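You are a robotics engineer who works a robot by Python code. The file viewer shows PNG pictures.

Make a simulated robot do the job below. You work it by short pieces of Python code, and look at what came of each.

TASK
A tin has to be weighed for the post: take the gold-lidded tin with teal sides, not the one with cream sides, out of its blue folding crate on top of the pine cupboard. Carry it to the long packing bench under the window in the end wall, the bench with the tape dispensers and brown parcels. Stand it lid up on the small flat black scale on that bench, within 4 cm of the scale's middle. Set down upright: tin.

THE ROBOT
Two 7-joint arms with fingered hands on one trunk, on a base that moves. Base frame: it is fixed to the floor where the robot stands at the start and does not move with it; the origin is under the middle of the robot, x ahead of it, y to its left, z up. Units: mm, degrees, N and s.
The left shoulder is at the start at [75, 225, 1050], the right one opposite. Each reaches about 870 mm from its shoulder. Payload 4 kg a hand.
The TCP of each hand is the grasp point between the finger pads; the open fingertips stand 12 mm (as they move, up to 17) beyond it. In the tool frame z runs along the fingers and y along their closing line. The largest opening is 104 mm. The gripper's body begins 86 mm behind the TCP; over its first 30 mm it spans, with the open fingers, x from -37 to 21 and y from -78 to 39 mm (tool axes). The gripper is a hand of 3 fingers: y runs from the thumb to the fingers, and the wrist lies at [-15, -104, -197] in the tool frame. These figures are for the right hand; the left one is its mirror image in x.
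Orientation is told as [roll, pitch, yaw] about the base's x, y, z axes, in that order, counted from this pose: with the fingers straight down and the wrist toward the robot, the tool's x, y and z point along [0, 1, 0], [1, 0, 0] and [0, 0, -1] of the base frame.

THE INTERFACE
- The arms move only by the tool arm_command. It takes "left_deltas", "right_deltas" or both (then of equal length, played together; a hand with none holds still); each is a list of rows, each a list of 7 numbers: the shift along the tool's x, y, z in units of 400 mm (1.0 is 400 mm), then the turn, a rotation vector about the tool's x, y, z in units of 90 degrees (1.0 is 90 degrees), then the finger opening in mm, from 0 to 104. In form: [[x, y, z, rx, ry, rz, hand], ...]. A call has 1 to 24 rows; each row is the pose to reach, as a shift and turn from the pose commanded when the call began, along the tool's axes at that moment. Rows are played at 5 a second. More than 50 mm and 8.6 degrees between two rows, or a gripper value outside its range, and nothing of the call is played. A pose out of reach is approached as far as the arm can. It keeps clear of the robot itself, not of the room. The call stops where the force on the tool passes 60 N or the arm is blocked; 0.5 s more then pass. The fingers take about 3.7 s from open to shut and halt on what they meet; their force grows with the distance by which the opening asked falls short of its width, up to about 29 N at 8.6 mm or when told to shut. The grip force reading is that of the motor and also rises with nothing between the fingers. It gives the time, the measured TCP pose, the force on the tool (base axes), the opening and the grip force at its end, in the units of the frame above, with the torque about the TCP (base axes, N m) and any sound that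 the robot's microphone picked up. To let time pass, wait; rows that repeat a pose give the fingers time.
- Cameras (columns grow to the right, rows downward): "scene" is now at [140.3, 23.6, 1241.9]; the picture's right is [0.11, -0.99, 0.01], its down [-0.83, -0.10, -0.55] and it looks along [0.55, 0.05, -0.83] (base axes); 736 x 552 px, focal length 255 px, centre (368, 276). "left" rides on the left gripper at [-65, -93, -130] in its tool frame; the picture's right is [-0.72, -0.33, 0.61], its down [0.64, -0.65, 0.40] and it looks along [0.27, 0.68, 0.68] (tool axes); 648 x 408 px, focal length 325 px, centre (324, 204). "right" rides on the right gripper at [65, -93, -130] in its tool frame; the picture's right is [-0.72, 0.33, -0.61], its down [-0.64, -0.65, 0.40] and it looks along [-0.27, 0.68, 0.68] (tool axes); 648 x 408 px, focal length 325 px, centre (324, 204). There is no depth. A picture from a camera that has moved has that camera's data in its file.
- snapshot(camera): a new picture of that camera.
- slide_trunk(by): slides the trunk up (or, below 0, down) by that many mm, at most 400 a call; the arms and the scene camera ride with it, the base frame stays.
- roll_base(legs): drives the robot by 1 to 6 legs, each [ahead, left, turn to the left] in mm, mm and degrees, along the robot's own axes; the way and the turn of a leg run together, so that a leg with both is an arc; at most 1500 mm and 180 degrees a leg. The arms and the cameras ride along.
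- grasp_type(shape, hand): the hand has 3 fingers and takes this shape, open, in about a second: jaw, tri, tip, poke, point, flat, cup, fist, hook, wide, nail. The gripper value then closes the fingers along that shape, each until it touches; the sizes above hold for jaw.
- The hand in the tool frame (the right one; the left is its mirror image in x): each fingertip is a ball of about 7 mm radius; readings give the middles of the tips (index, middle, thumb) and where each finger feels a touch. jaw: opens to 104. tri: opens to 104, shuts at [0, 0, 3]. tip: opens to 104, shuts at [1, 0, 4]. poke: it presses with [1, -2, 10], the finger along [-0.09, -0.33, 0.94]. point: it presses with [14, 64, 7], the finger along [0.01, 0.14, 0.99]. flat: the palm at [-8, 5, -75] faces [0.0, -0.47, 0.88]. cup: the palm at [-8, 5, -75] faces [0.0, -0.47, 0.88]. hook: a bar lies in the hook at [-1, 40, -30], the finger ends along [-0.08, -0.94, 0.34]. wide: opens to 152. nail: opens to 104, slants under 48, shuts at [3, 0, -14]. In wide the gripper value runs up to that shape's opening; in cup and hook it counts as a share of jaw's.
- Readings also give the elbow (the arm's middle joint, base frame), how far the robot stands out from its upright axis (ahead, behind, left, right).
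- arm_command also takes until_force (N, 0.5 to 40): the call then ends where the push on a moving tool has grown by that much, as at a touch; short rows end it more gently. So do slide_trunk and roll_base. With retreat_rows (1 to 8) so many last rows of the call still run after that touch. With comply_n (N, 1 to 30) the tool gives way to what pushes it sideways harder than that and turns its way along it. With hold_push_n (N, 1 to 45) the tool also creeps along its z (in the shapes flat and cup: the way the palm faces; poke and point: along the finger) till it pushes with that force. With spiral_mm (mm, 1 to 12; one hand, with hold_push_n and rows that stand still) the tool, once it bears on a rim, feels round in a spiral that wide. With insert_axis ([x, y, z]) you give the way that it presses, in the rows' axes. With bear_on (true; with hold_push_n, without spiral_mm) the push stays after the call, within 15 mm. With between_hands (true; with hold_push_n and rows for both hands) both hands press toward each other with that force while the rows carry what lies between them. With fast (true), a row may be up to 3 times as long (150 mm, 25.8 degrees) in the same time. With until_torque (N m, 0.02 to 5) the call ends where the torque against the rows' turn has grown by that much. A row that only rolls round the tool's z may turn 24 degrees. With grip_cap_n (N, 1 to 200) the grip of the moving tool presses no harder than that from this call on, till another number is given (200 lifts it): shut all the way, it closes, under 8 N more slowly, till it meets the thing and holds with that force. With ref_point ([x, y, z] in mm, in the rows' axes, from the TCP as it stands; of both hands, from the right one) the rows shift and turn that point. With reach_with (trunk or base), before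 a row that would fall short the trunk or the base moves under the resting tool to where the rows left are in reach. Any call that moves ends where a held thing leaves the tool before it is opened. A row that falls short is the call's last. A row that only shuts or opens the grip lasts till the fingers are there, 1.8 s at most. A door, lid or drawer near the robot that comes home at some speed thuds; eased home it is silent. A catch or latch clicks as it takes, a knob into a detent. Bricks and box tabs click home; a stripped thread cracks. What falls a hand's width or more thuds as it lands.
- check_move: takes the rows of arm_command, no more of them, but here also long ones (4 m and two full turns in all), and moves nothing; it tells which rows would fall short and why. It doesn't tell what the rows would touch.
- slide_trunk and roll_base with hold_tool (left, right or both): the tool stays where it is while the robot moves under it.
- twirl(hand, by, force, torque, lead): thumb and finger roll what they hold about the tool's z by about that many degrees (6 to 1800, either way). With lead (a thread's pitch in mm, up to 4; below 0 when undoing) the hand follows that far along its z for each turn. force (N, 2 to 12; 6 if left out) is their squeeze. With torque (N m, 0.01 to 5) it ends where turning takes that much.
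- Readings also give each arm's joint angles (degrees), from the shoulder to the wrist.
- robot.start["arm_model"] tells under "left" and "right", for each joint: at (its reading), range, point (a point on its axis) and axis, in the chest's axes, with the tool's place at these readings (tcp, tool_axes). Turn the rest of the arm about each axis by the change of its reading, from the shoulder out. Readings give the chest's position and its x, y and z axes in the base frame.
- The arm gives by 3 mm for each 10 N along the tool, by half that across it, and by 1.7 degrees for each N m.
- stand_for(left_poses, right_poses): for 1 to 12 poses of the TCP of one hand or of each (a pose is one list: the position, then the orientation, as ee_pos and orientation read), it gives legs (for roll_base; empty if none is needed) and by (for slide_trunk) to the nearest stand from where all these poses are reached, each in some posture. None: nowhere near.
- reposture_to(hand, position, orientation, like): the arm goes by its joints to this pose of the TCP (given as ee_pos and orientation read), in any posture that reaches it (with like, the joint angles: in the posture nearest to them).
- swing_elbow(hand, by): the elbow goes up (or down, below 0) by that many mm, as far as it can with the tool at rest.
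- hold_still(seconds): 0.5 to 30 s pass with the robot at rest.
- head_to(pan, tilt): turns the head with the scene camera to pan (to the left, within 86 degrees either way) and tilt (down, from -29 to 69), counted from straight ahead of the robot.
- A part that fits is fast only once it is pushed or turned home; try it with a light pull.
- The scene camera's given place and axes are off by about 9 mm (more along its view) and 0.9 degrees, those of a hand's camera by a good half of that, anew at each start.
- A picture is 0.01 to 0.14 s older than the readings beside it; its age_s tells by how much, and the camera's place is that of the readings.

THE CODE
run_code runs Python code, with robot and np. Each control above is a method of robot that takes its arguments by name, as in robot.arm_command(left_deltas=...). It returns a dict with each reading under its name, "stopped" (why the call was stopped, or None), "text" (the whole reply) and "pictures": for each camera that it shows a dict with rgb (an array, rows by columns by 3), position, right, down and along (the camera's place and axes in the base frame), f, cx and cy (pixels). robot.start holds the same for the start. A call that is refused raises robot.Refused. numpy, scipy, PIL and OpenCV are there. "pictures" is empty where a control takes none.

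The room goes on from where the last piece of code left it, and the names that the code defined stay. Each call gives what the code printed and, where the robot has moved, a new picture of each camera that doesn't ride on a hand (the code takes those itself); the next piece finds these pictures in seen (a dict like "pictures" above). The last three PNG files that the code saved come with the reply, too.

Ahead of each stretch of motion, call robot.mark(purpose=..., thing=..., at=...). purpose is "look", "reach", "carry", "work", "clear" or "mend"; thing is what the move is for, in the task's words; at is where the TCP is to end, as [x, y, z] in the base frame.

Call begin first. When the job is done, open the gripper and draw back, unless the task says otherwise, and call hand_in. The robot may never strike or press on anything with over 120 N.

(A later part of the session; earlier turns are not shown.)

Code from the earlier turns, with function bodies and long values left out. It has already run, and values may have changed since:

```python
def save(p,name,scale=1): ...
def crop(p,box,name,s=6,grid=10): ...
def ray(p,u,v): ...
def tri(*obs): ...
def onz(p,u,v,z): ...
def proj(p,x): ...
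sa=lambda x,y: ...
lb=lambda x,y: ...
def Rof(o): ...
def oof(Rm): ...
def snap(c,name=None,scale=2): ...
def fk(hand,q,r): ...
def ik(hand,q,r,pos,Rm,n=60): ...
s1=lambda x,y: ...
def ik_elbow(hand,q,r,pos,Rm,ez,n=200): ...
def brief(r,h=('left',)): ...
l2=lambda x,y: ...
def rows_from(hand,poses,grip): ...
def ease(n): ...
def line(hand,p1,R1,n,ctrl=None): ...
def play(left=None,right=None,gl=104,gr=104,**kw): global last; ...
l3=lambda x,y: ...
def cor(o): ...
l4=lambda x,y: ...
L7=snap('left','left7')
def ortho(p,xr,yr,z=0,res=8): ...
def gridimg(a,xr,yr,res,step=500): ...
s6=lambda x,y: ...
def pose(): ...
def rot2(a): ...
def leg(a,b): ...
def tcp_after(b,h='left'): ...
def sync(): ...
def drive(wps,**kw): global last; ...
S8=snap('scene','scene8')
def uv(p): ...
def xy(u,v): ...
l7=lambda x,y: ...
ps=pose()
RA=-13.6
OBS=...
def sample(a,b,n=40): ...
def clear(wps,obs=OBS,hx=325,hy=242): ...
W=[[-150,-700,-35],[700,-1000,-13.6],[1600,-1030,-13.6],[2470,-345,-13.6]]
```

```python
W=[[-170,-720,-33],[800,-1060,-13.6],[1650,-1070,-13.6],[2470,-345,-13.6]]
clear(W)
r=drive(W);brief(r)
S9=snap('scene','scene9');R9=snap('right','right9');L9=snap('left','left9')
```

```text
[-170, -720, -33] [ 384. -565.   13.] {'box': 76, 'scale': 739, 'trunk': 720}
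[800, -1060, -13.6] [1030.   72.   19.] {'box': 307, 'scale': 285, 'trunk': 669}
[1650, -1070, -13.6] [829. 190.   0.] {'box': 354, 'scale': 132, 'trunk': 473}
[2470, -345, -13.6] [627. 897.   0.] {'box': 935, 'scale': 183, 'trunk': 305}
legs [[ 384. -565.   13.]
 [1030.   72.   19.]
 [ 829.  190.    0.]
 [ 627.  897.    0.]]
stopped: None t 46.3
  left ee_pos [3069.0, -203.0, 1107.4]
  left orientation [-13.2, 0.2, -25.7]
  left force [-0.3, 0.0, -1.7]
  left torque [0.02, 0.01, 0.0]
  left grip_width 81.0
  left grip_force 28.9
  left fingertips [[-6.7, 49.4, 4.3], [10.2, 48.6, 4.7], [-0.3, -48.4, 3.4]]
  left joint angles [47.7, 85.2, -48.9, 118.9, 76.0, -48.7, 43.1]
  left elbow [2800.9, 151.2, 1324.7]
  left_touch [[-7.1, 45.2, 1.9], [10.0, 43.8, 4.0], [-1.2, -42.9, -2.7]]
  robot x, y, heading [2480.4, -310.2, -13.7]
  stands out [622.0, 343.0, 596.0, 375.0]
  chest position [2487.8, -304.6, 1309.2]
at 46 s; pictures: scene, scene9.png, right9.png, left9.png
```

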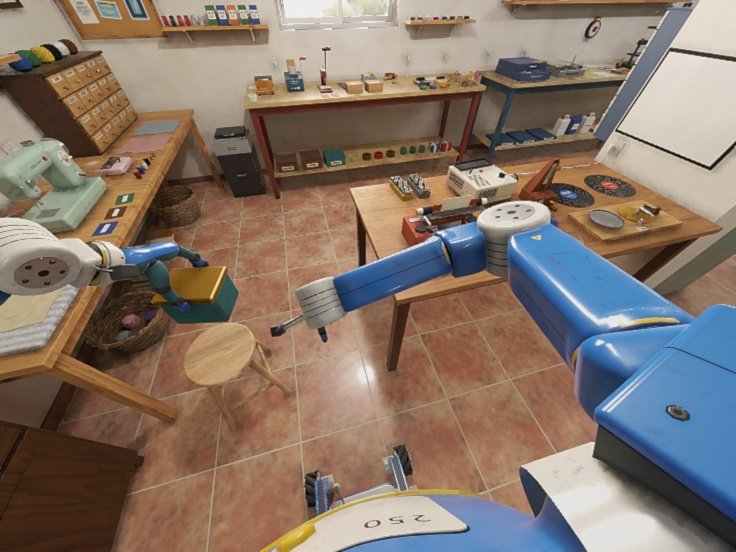

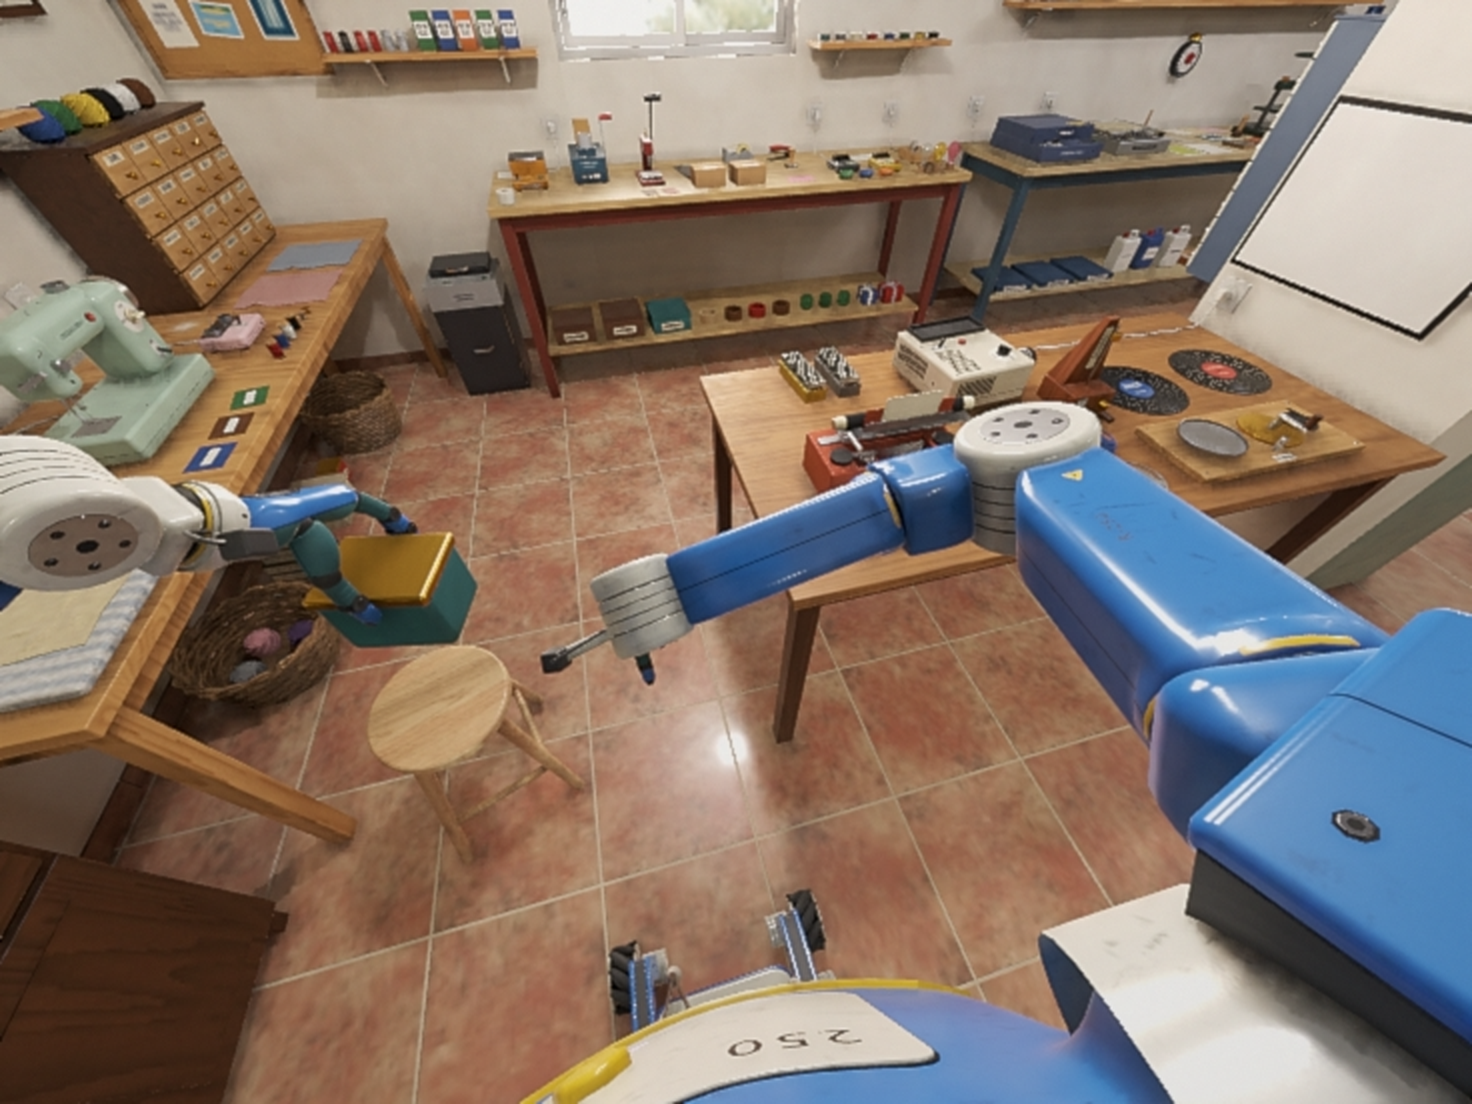

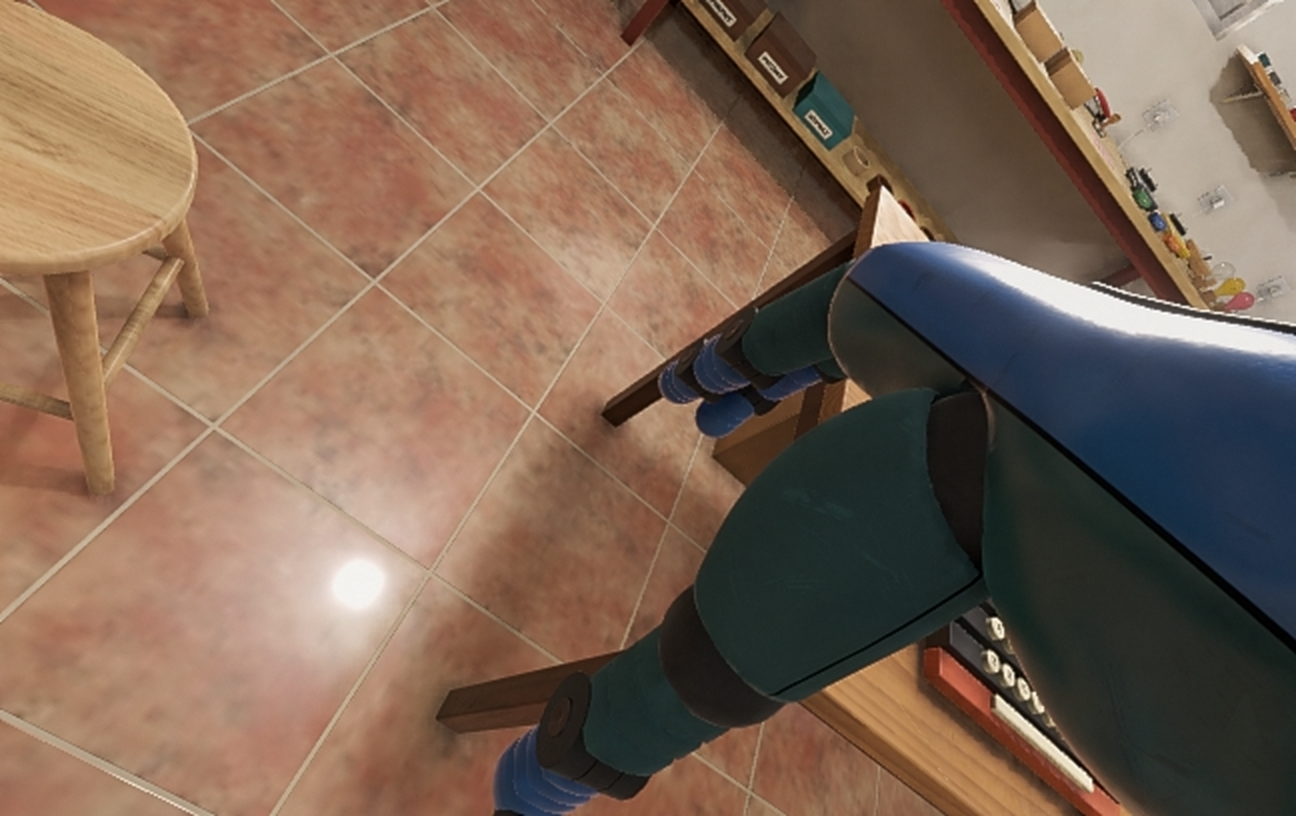

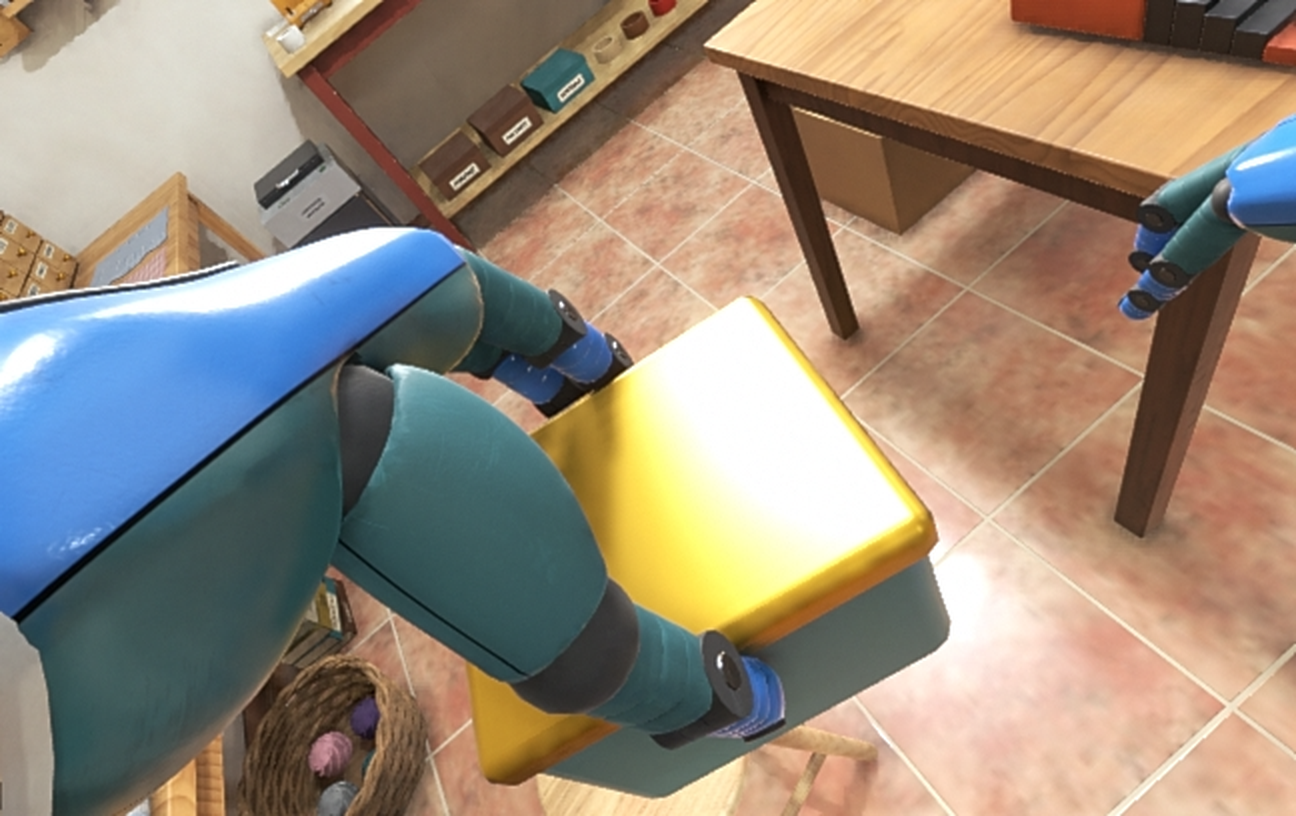

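```python
ps=pose()
def loc(w): ps=pose();return np.r_[rot2(-ps[2])@(np.array(w[:2])-ps[:2]),w[2]].round(0)
h=lambda p,x,y:(p,x/2,y/2)
print('scene stool',loc(onz(*h(S9,586,789),0)),'far',loc(onz(*h(S9,543,701),0)),'leg',loc(onz(*h(S9,776,743),0)),loc(onz(*h(S9,773,730),0)))
print('scene wheels',loc(onz(*h(S9,609,975),90)),loc(onz(*h(S9,825,935),90)))
print('right stool',loc(onz(*h(R9,115,490),0)),'leg',loc(onz(*h(R9,436,717),0)),loc(onz(*h(R9,450,690),0)),'far leg',loc(onz(*h(R9,601,415),0)))
print('left stool',loc(onz(*cor(h(L9,878,750)),0)),'leg',loc(onz(*cor(h(L9,1115,520)),0)),loc(onz(*cor(h(L9,1142,538)),0)),'far leg',loc(onz(*cor(h(L9,845,340)),0)))
a=tri(h(S9,700,377),cor(h(L9,705,46)),h(R9,882,183));print('table top far corner',loc(a[0]),a[1])
print('near corner',loc(onz(*h(S9,797,603),a[0][2])))
print('bench leg',loc(onz(*h(S9,556,398),0)),loc(onz(*h(R9,628,43),0)))
crop(S9,(235,35,500,125),'a.png',6)
crop(R9,(480,0,648,170),'b.png',7)
```

```text
scene stool [690. 264.  -0.] far [991. 375.   0.] leg [ 676. -289.    0.] [ 716. -293.    0.]
scene wheels [261. 227.  90.] [ 206. -245.   90.]
right stool [711. 289.   0.] leg [ 688. -269.    0.] [ 731. -267.    0.] far leg [1394. -260.    0.]
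left stool [697. 285.   0.] leg [ 712. -272.    0.] [ 667. -272.    0.] far leg [1365. -273.    0.]
table top far corner [1442. -249.  764.] [15.8, 11.5, 21.9]
near corner [ 636. -265.  764.]
bench leg [2766.  277.    0.] [2811.  334.    0.]
at 46 s; pictures: a.png, b.png
```

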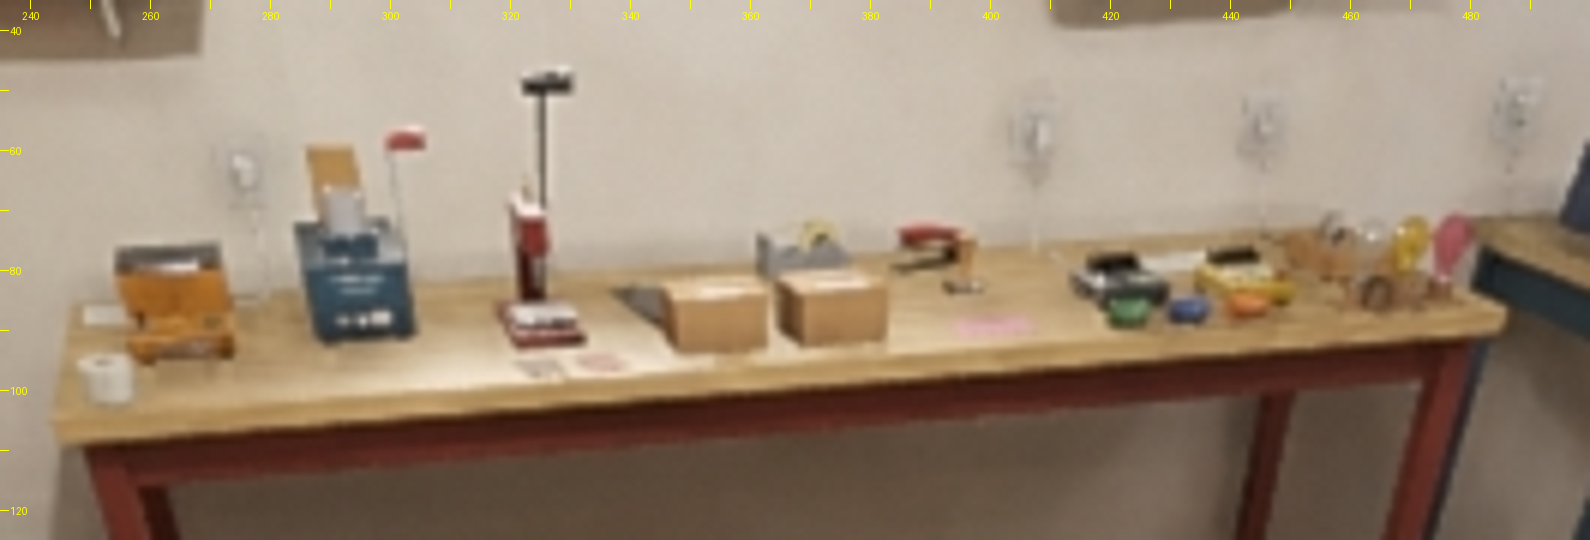

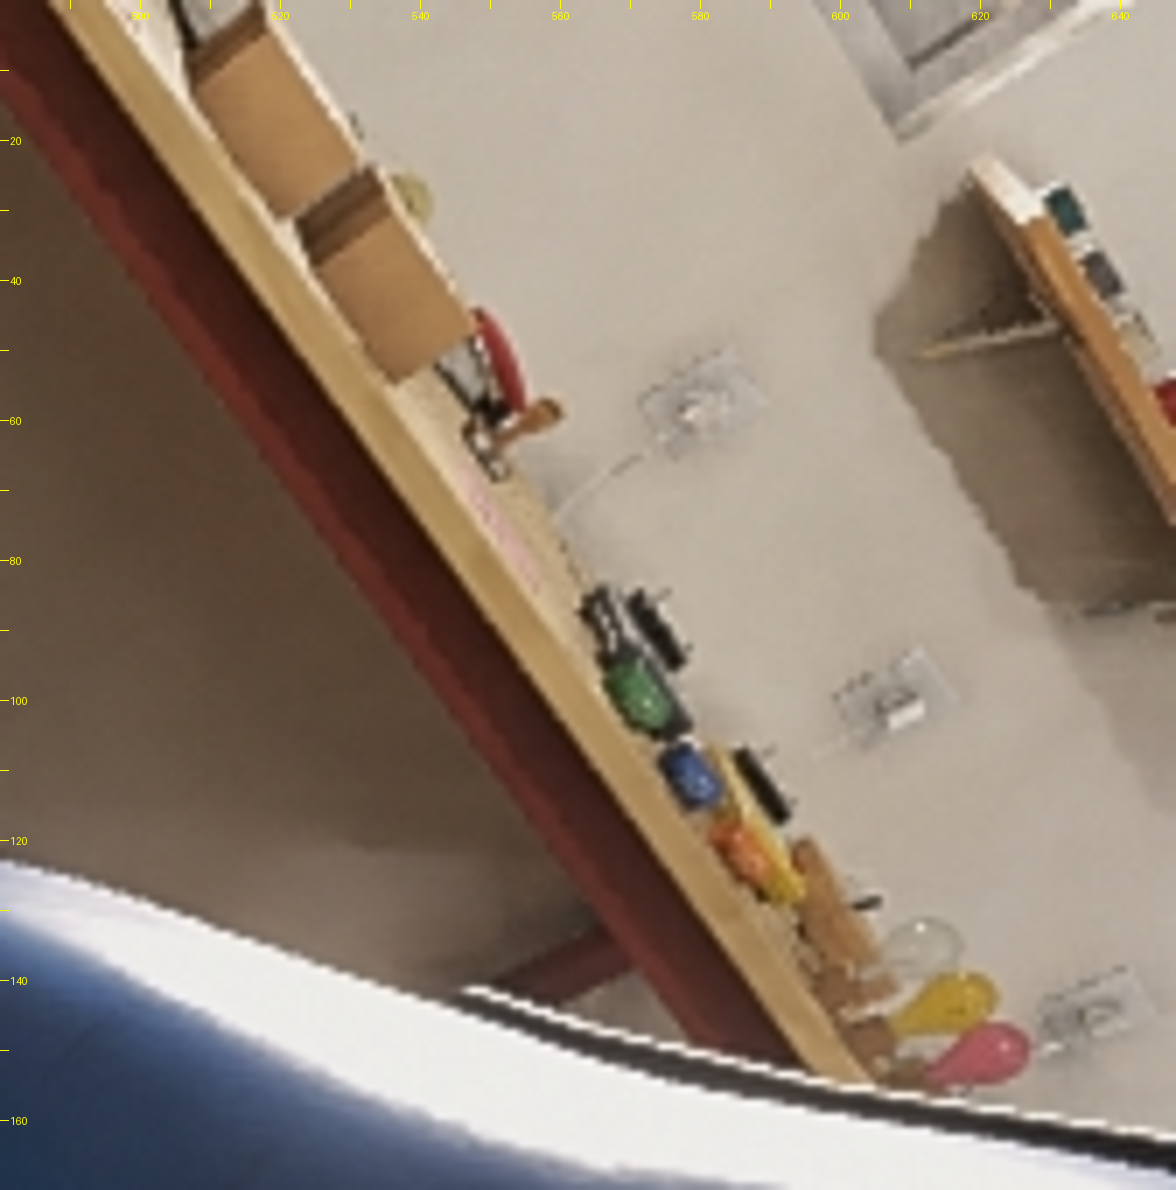

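```python
s9=lambda x,y:(S9,235+x/6,35+y/6)
for z in (880,900,920,940,960):
    print(z,[loc(onz(*s9(*q),z)) for q in [(55,422),(1505,315),(75,302),(612,290),(675,352),(885,343)]], loc(onz(*cor(h(L9,283,68)),z)))
```

```text
880 [array([2734.,  325.,  880.]), array([ 2769., -1917.,   880.]), array([3407.,  326.,  880.]), array([3278., -540.,  880.]), array([2875., -562.,  880.]), array([2848., -886.,  880.])] [2680.  325.  880.]
900 [array([2652.,  314.,  900.]), array([ 2685., -1856.,   900.]), array([3303.,  315.,  900.]), array([3178., -523.,  900.]), array([2788., -545.,  900.]), array([2762., -859.,  900.])] [2559.  320.  900.]
920 [array([2569.,  303.,  920.]), array([ 2601., -1796.,   920.]), array([3200.,  304.,  920.]), array([3078., -506.,  920.]), array([2701., -527.,  920.]), array([2676., -831.,  920.])] [2438.  315.  920.]
940 [array([2487.,  292.,  940.]), array([ 2518., -1735.,   940.]), array([3096.,  294.,  940.]), array([2979., -490.,  940.]), array([2614., -510.,  940.]), array([2589., -803.,  940.])] [2316.  310.  940.]
960 [array([2404.,  281.,  960.]), array([ 2434., -1675.,   960.]), array([2992.,  283.,  960.]), array([2879., -473.,  960.]), array([2527., -493.,  960.]), array([2503., -775.,  960.])] [2195.  305.  960.]
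at 46 s; pictures: none, as the robot has not moved
```

```python
G=pose().copy()
def g2w(x,y,hd=0): return [*(G[:2]+rot2(G[2])@np.array([x,y],float)),G[2]+hd]
def w2g(p): return np.r_[rot2(-G[2])@(np.array(p[:2])-G[:2]),p[2]].round(1)
r=drive([g2w(420,8)]);print(r['stopped'],w2g(pose()))
S10=snap('scene');crop(S10,(230,300,480,540),'a.png',5)
```

```text
legs [[420.   8.   0.]]
None [417.1  12.1 -14. ]
at 49 s; pictures: scene, a.png
```

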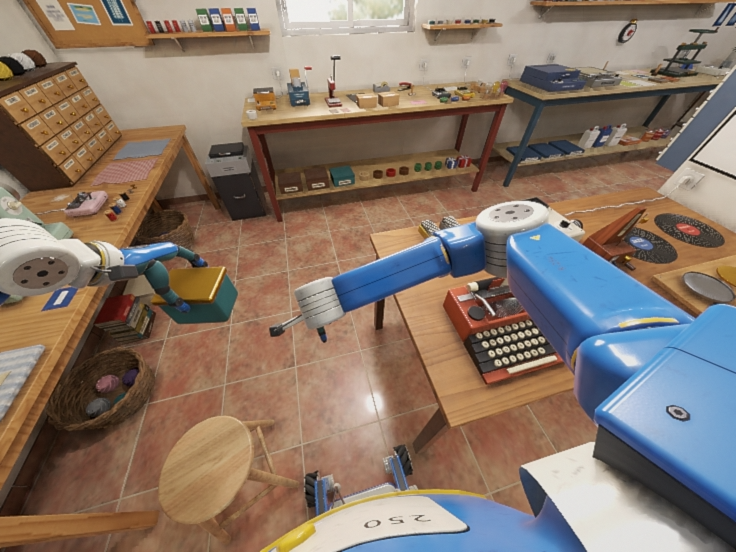

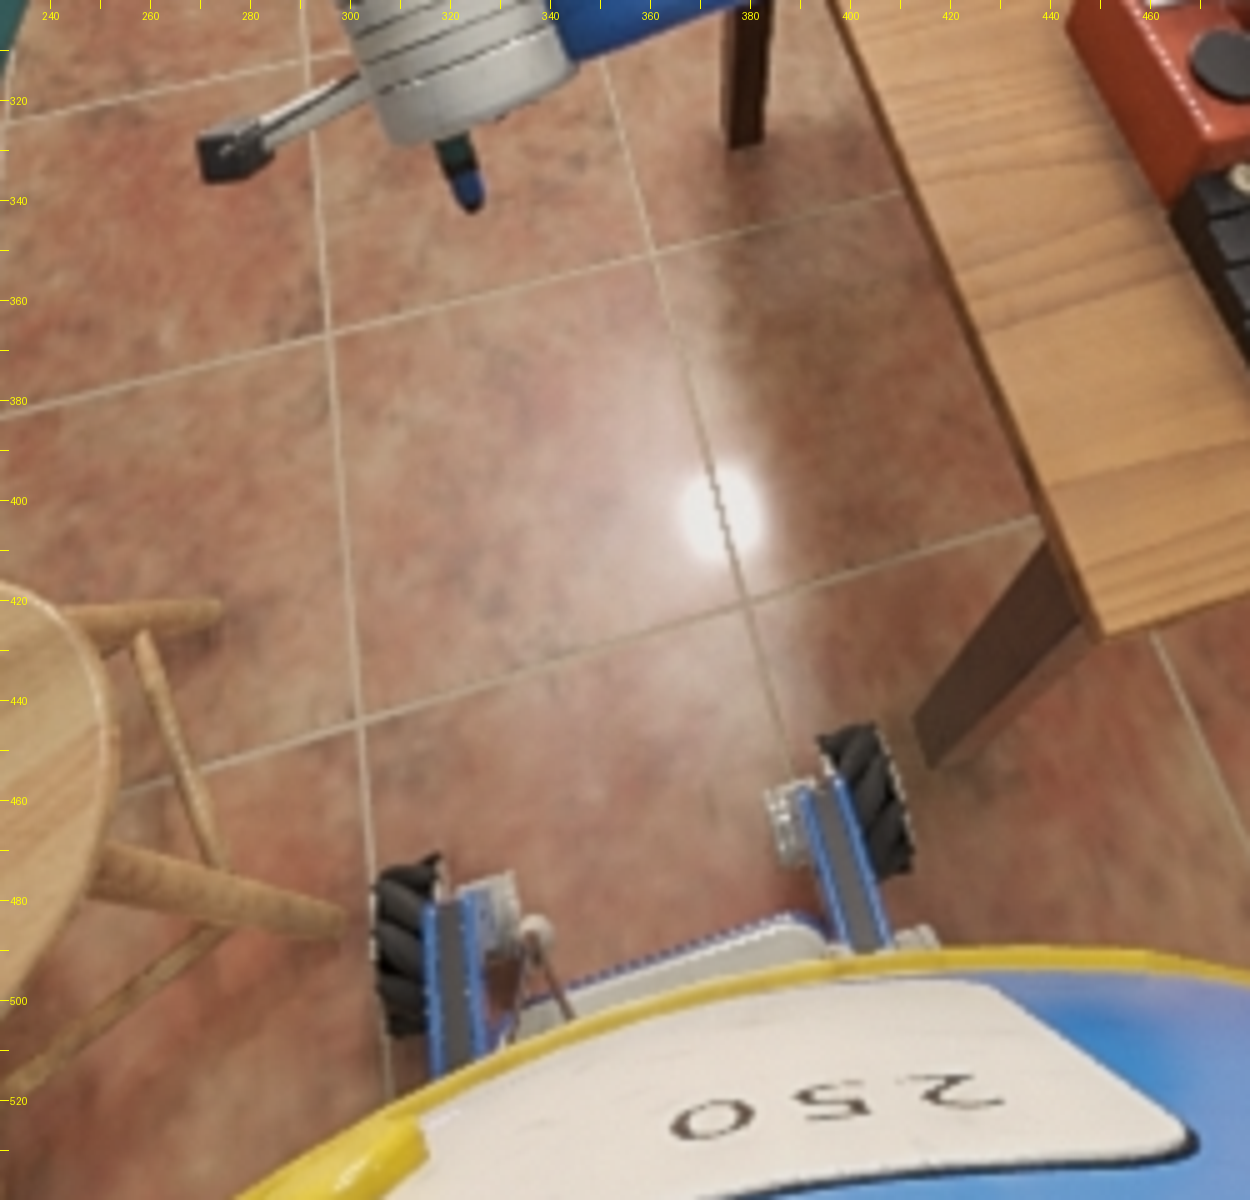

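```python
r=drive([g2w(1080,9),g2w(1790,45),g2w(2080,-80,-22)]);brief(r);print(w2g(pose()))
S11=snap('scene','scene11');R11=snap('right','right11');L11=snap('left','left11')
```

```text
legs [[663.  -1.   0.]
 [710.  36.   0.]
 [310. -68. -22.]]
stopped: None t 58.9
  left ee_pos [5064.7, -951.7, 1107.5]
  left orientation [-13.2, 0.1, -45.9]
  left force [0.1, -0.9, -1.6]
  left torque [0.01, -0.03, 0.0]
  left grip_width 81.6
  left grip_force 29.4
  left fingertips [[-6.0, 48.9, 3.6], [11.4, 47.9, 3.8], [-0.5, -48.3, 3.3]]
  left joint angles [47.5, 85.3, -48.9, 118.7, 76.2, -48.4, 42.7]
  left elbow [4938.6, -526.9, 1323.2]
  left_touch [[-6.8, 44.8, -12.7], [11.5, 42.9, 3.9], [0.0, -42.8, -1.3]]
  robot x, y, heading [4479.5, -848.8, -34.3]
  stands out [620.0, 346.0, 594.0, 376.0]
  chest position [4483.2, -848.2, 1308.5]
[2069.8  -49.8  -34.3]
at 59 s; pictures: scene, scene11.png, right11.png, left11.png
```

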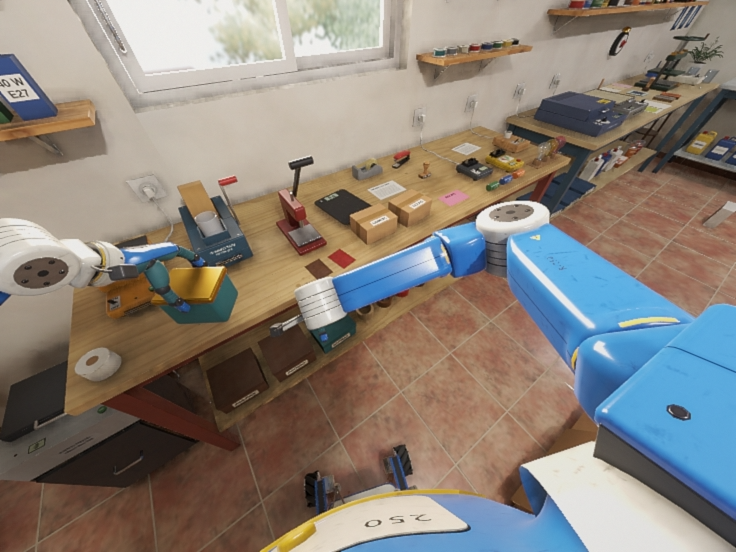

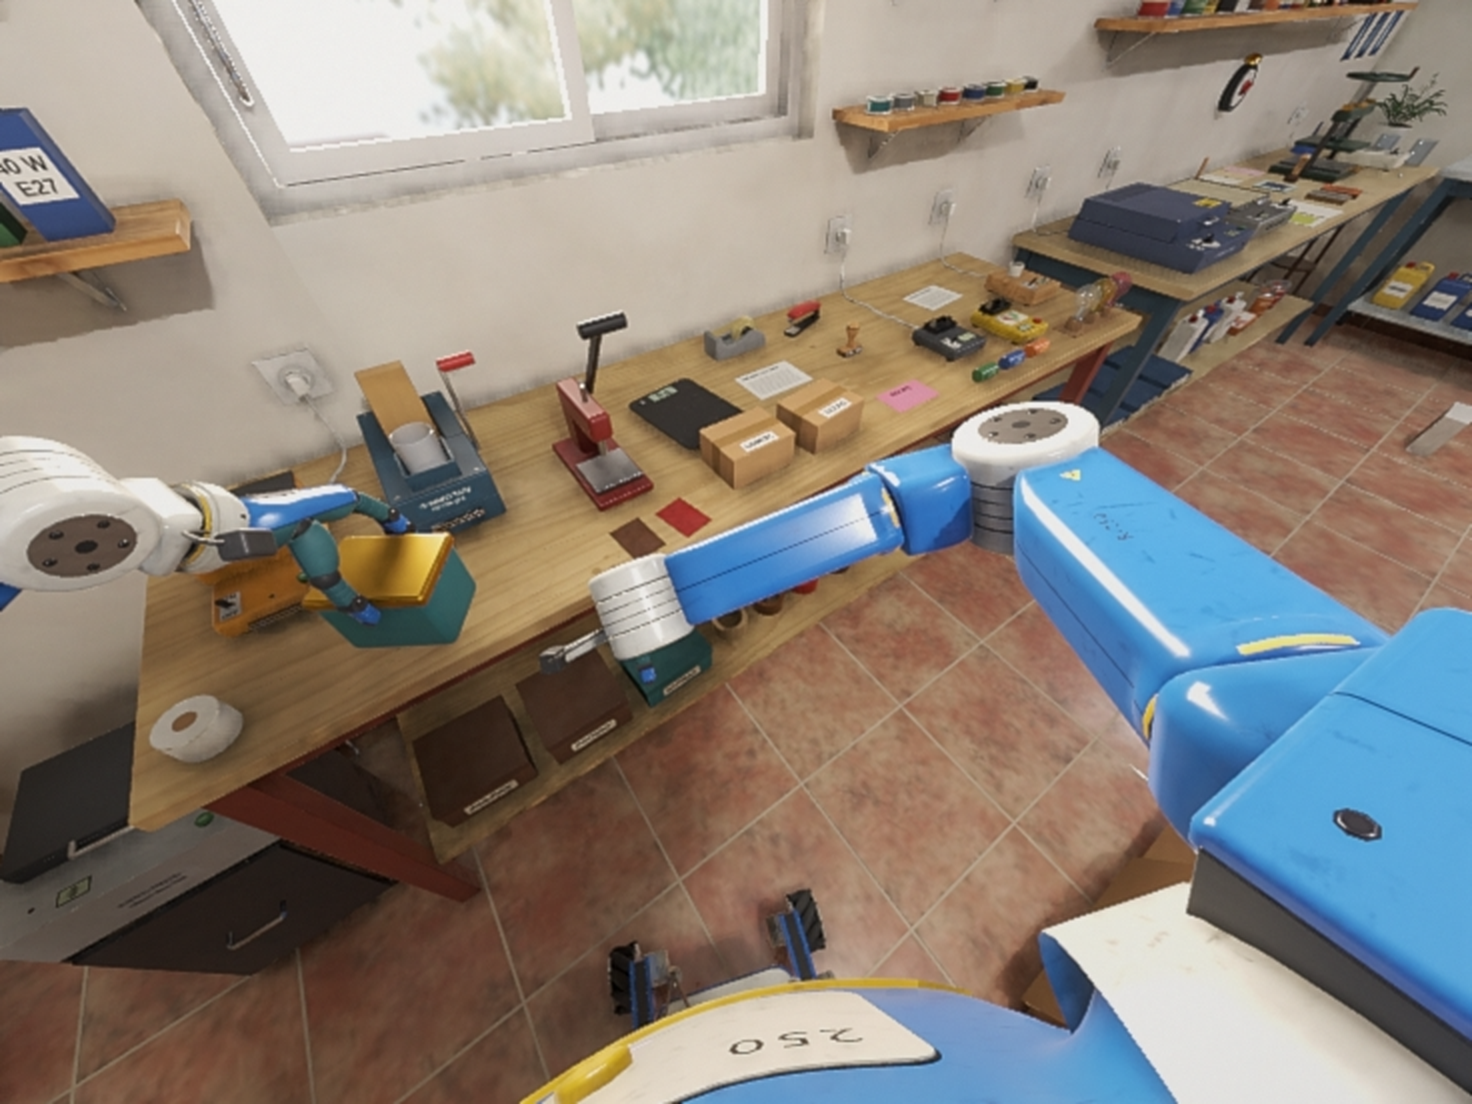

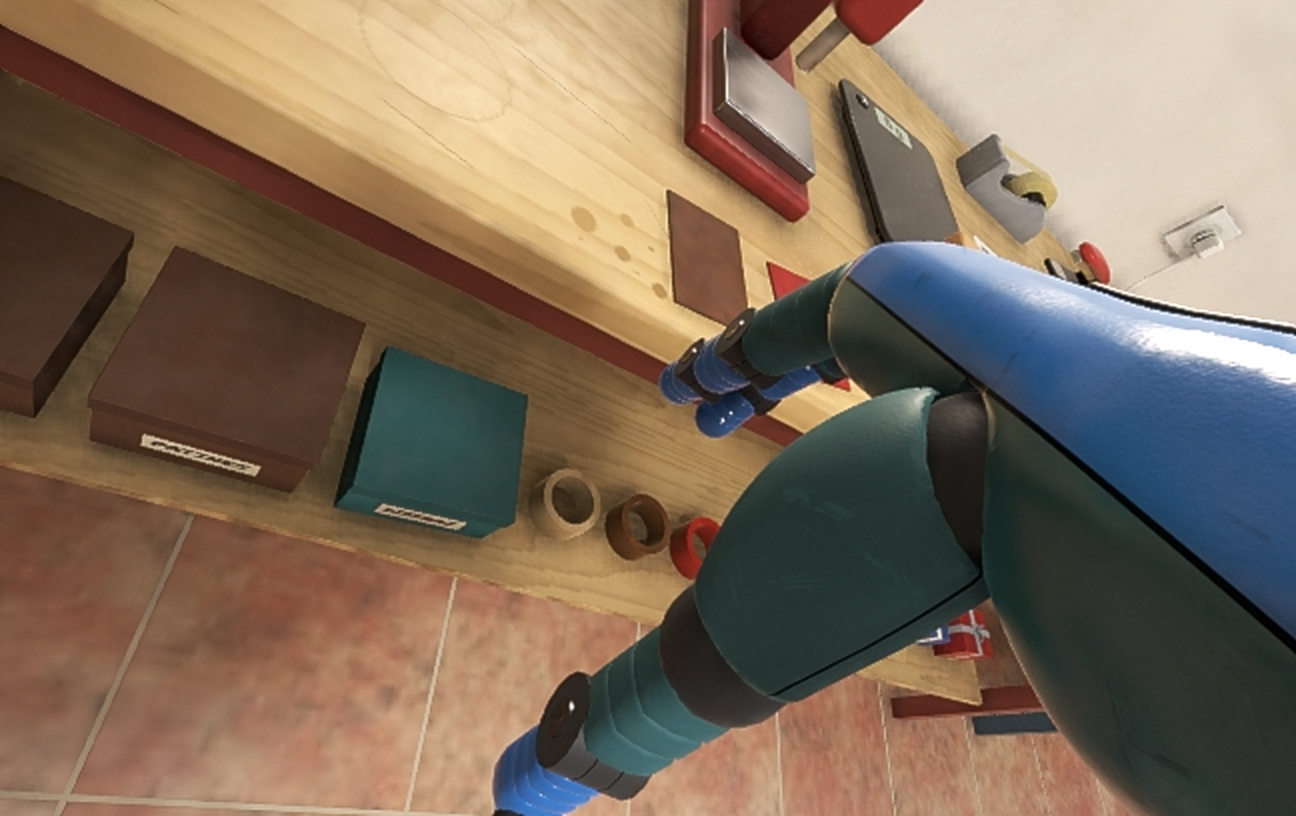

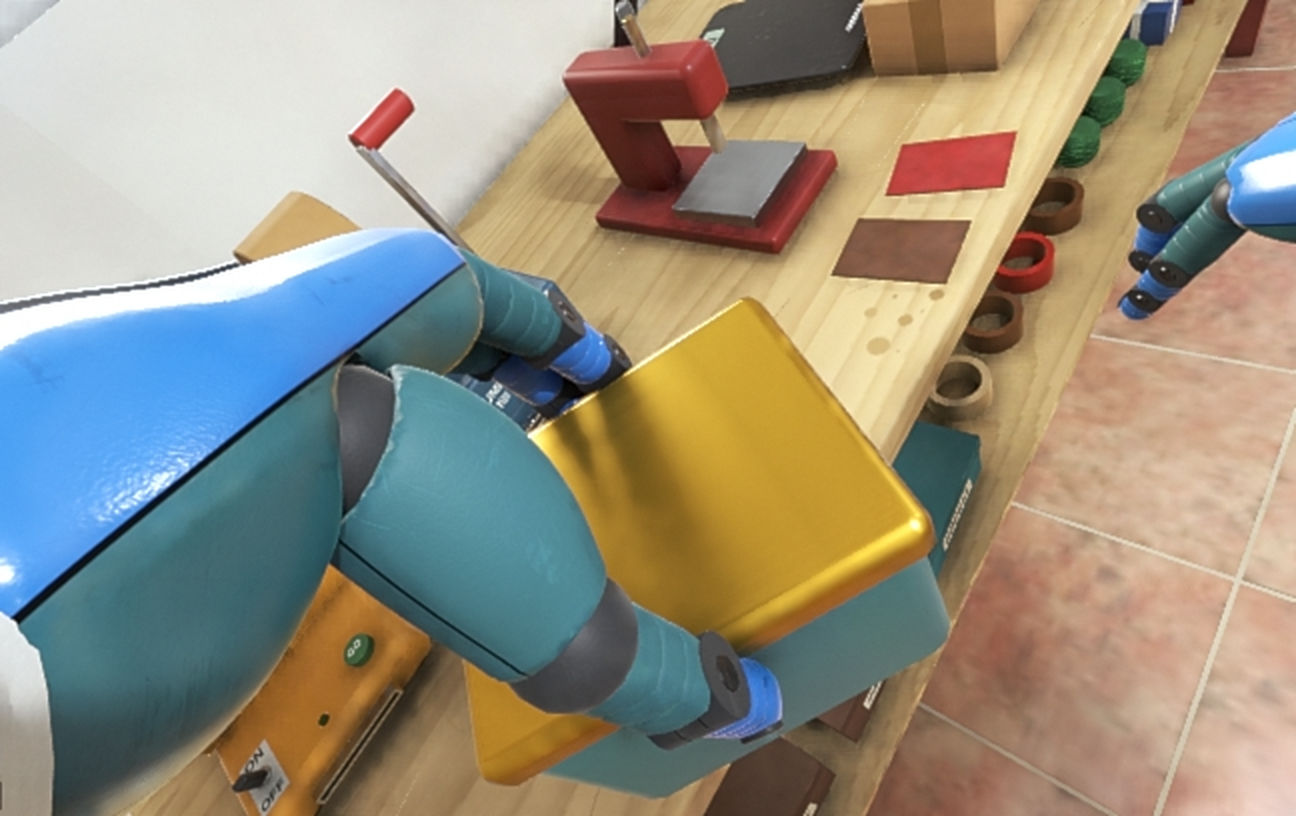

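```python
crop(S11,(265,145,445,290),'a.png',8)
crop(R11,(320,0,540,180),'b.png',6)
crop(L11,(270,0,530,150),'c.png',6)
def T(n,*o):
    a=tri(*o);print(n,w2g(a[0]),a[1]);return a[0]
T('brown card FL',h(S11,610,533),h(R11,667,190),cor(h(L11,831,275)))
T('brown card FR',h(S11,637,517),h(R11,738,229),cor(h(L11,859,218)))
T('red card FL',h(S11,655,512),h(R11,766,262),cor(h(L11,886,195)))
T('hands only',h(R11,667,190),cor(h(L11,831,275)))
T('hands only',h(R11,766,262),cor(h(L11,886,195)))
T('lever',h(S11,602,326),s9(547,82))
T('crank',h(S11,455,361),s9(405,140),cor(h(L11,382,120)))
```

```text
brown card FL [2815.7 -283.4  876.7] [9.2, 9.7, 4.4]
brown card FR [2819.4 -339.8  880.9] [7.5, 9.0, 4.7]
red card FL [2814.8 -373.1  875.5] [7.9, 9.6, 6.7]
hands only [2799.6 -266.1  893.4] [0.6, 0.6]
hands only [2793.7 -346.6  895.6] [1.0, 1.0]
lever [2911.2 -397.7 1180. ] [13.5, 13.5]
crank [3116.  -206.3 1092.8] [8.7, 19.9, 11.4]
at 59 s; pictures: a.png, b.png, c.png
```

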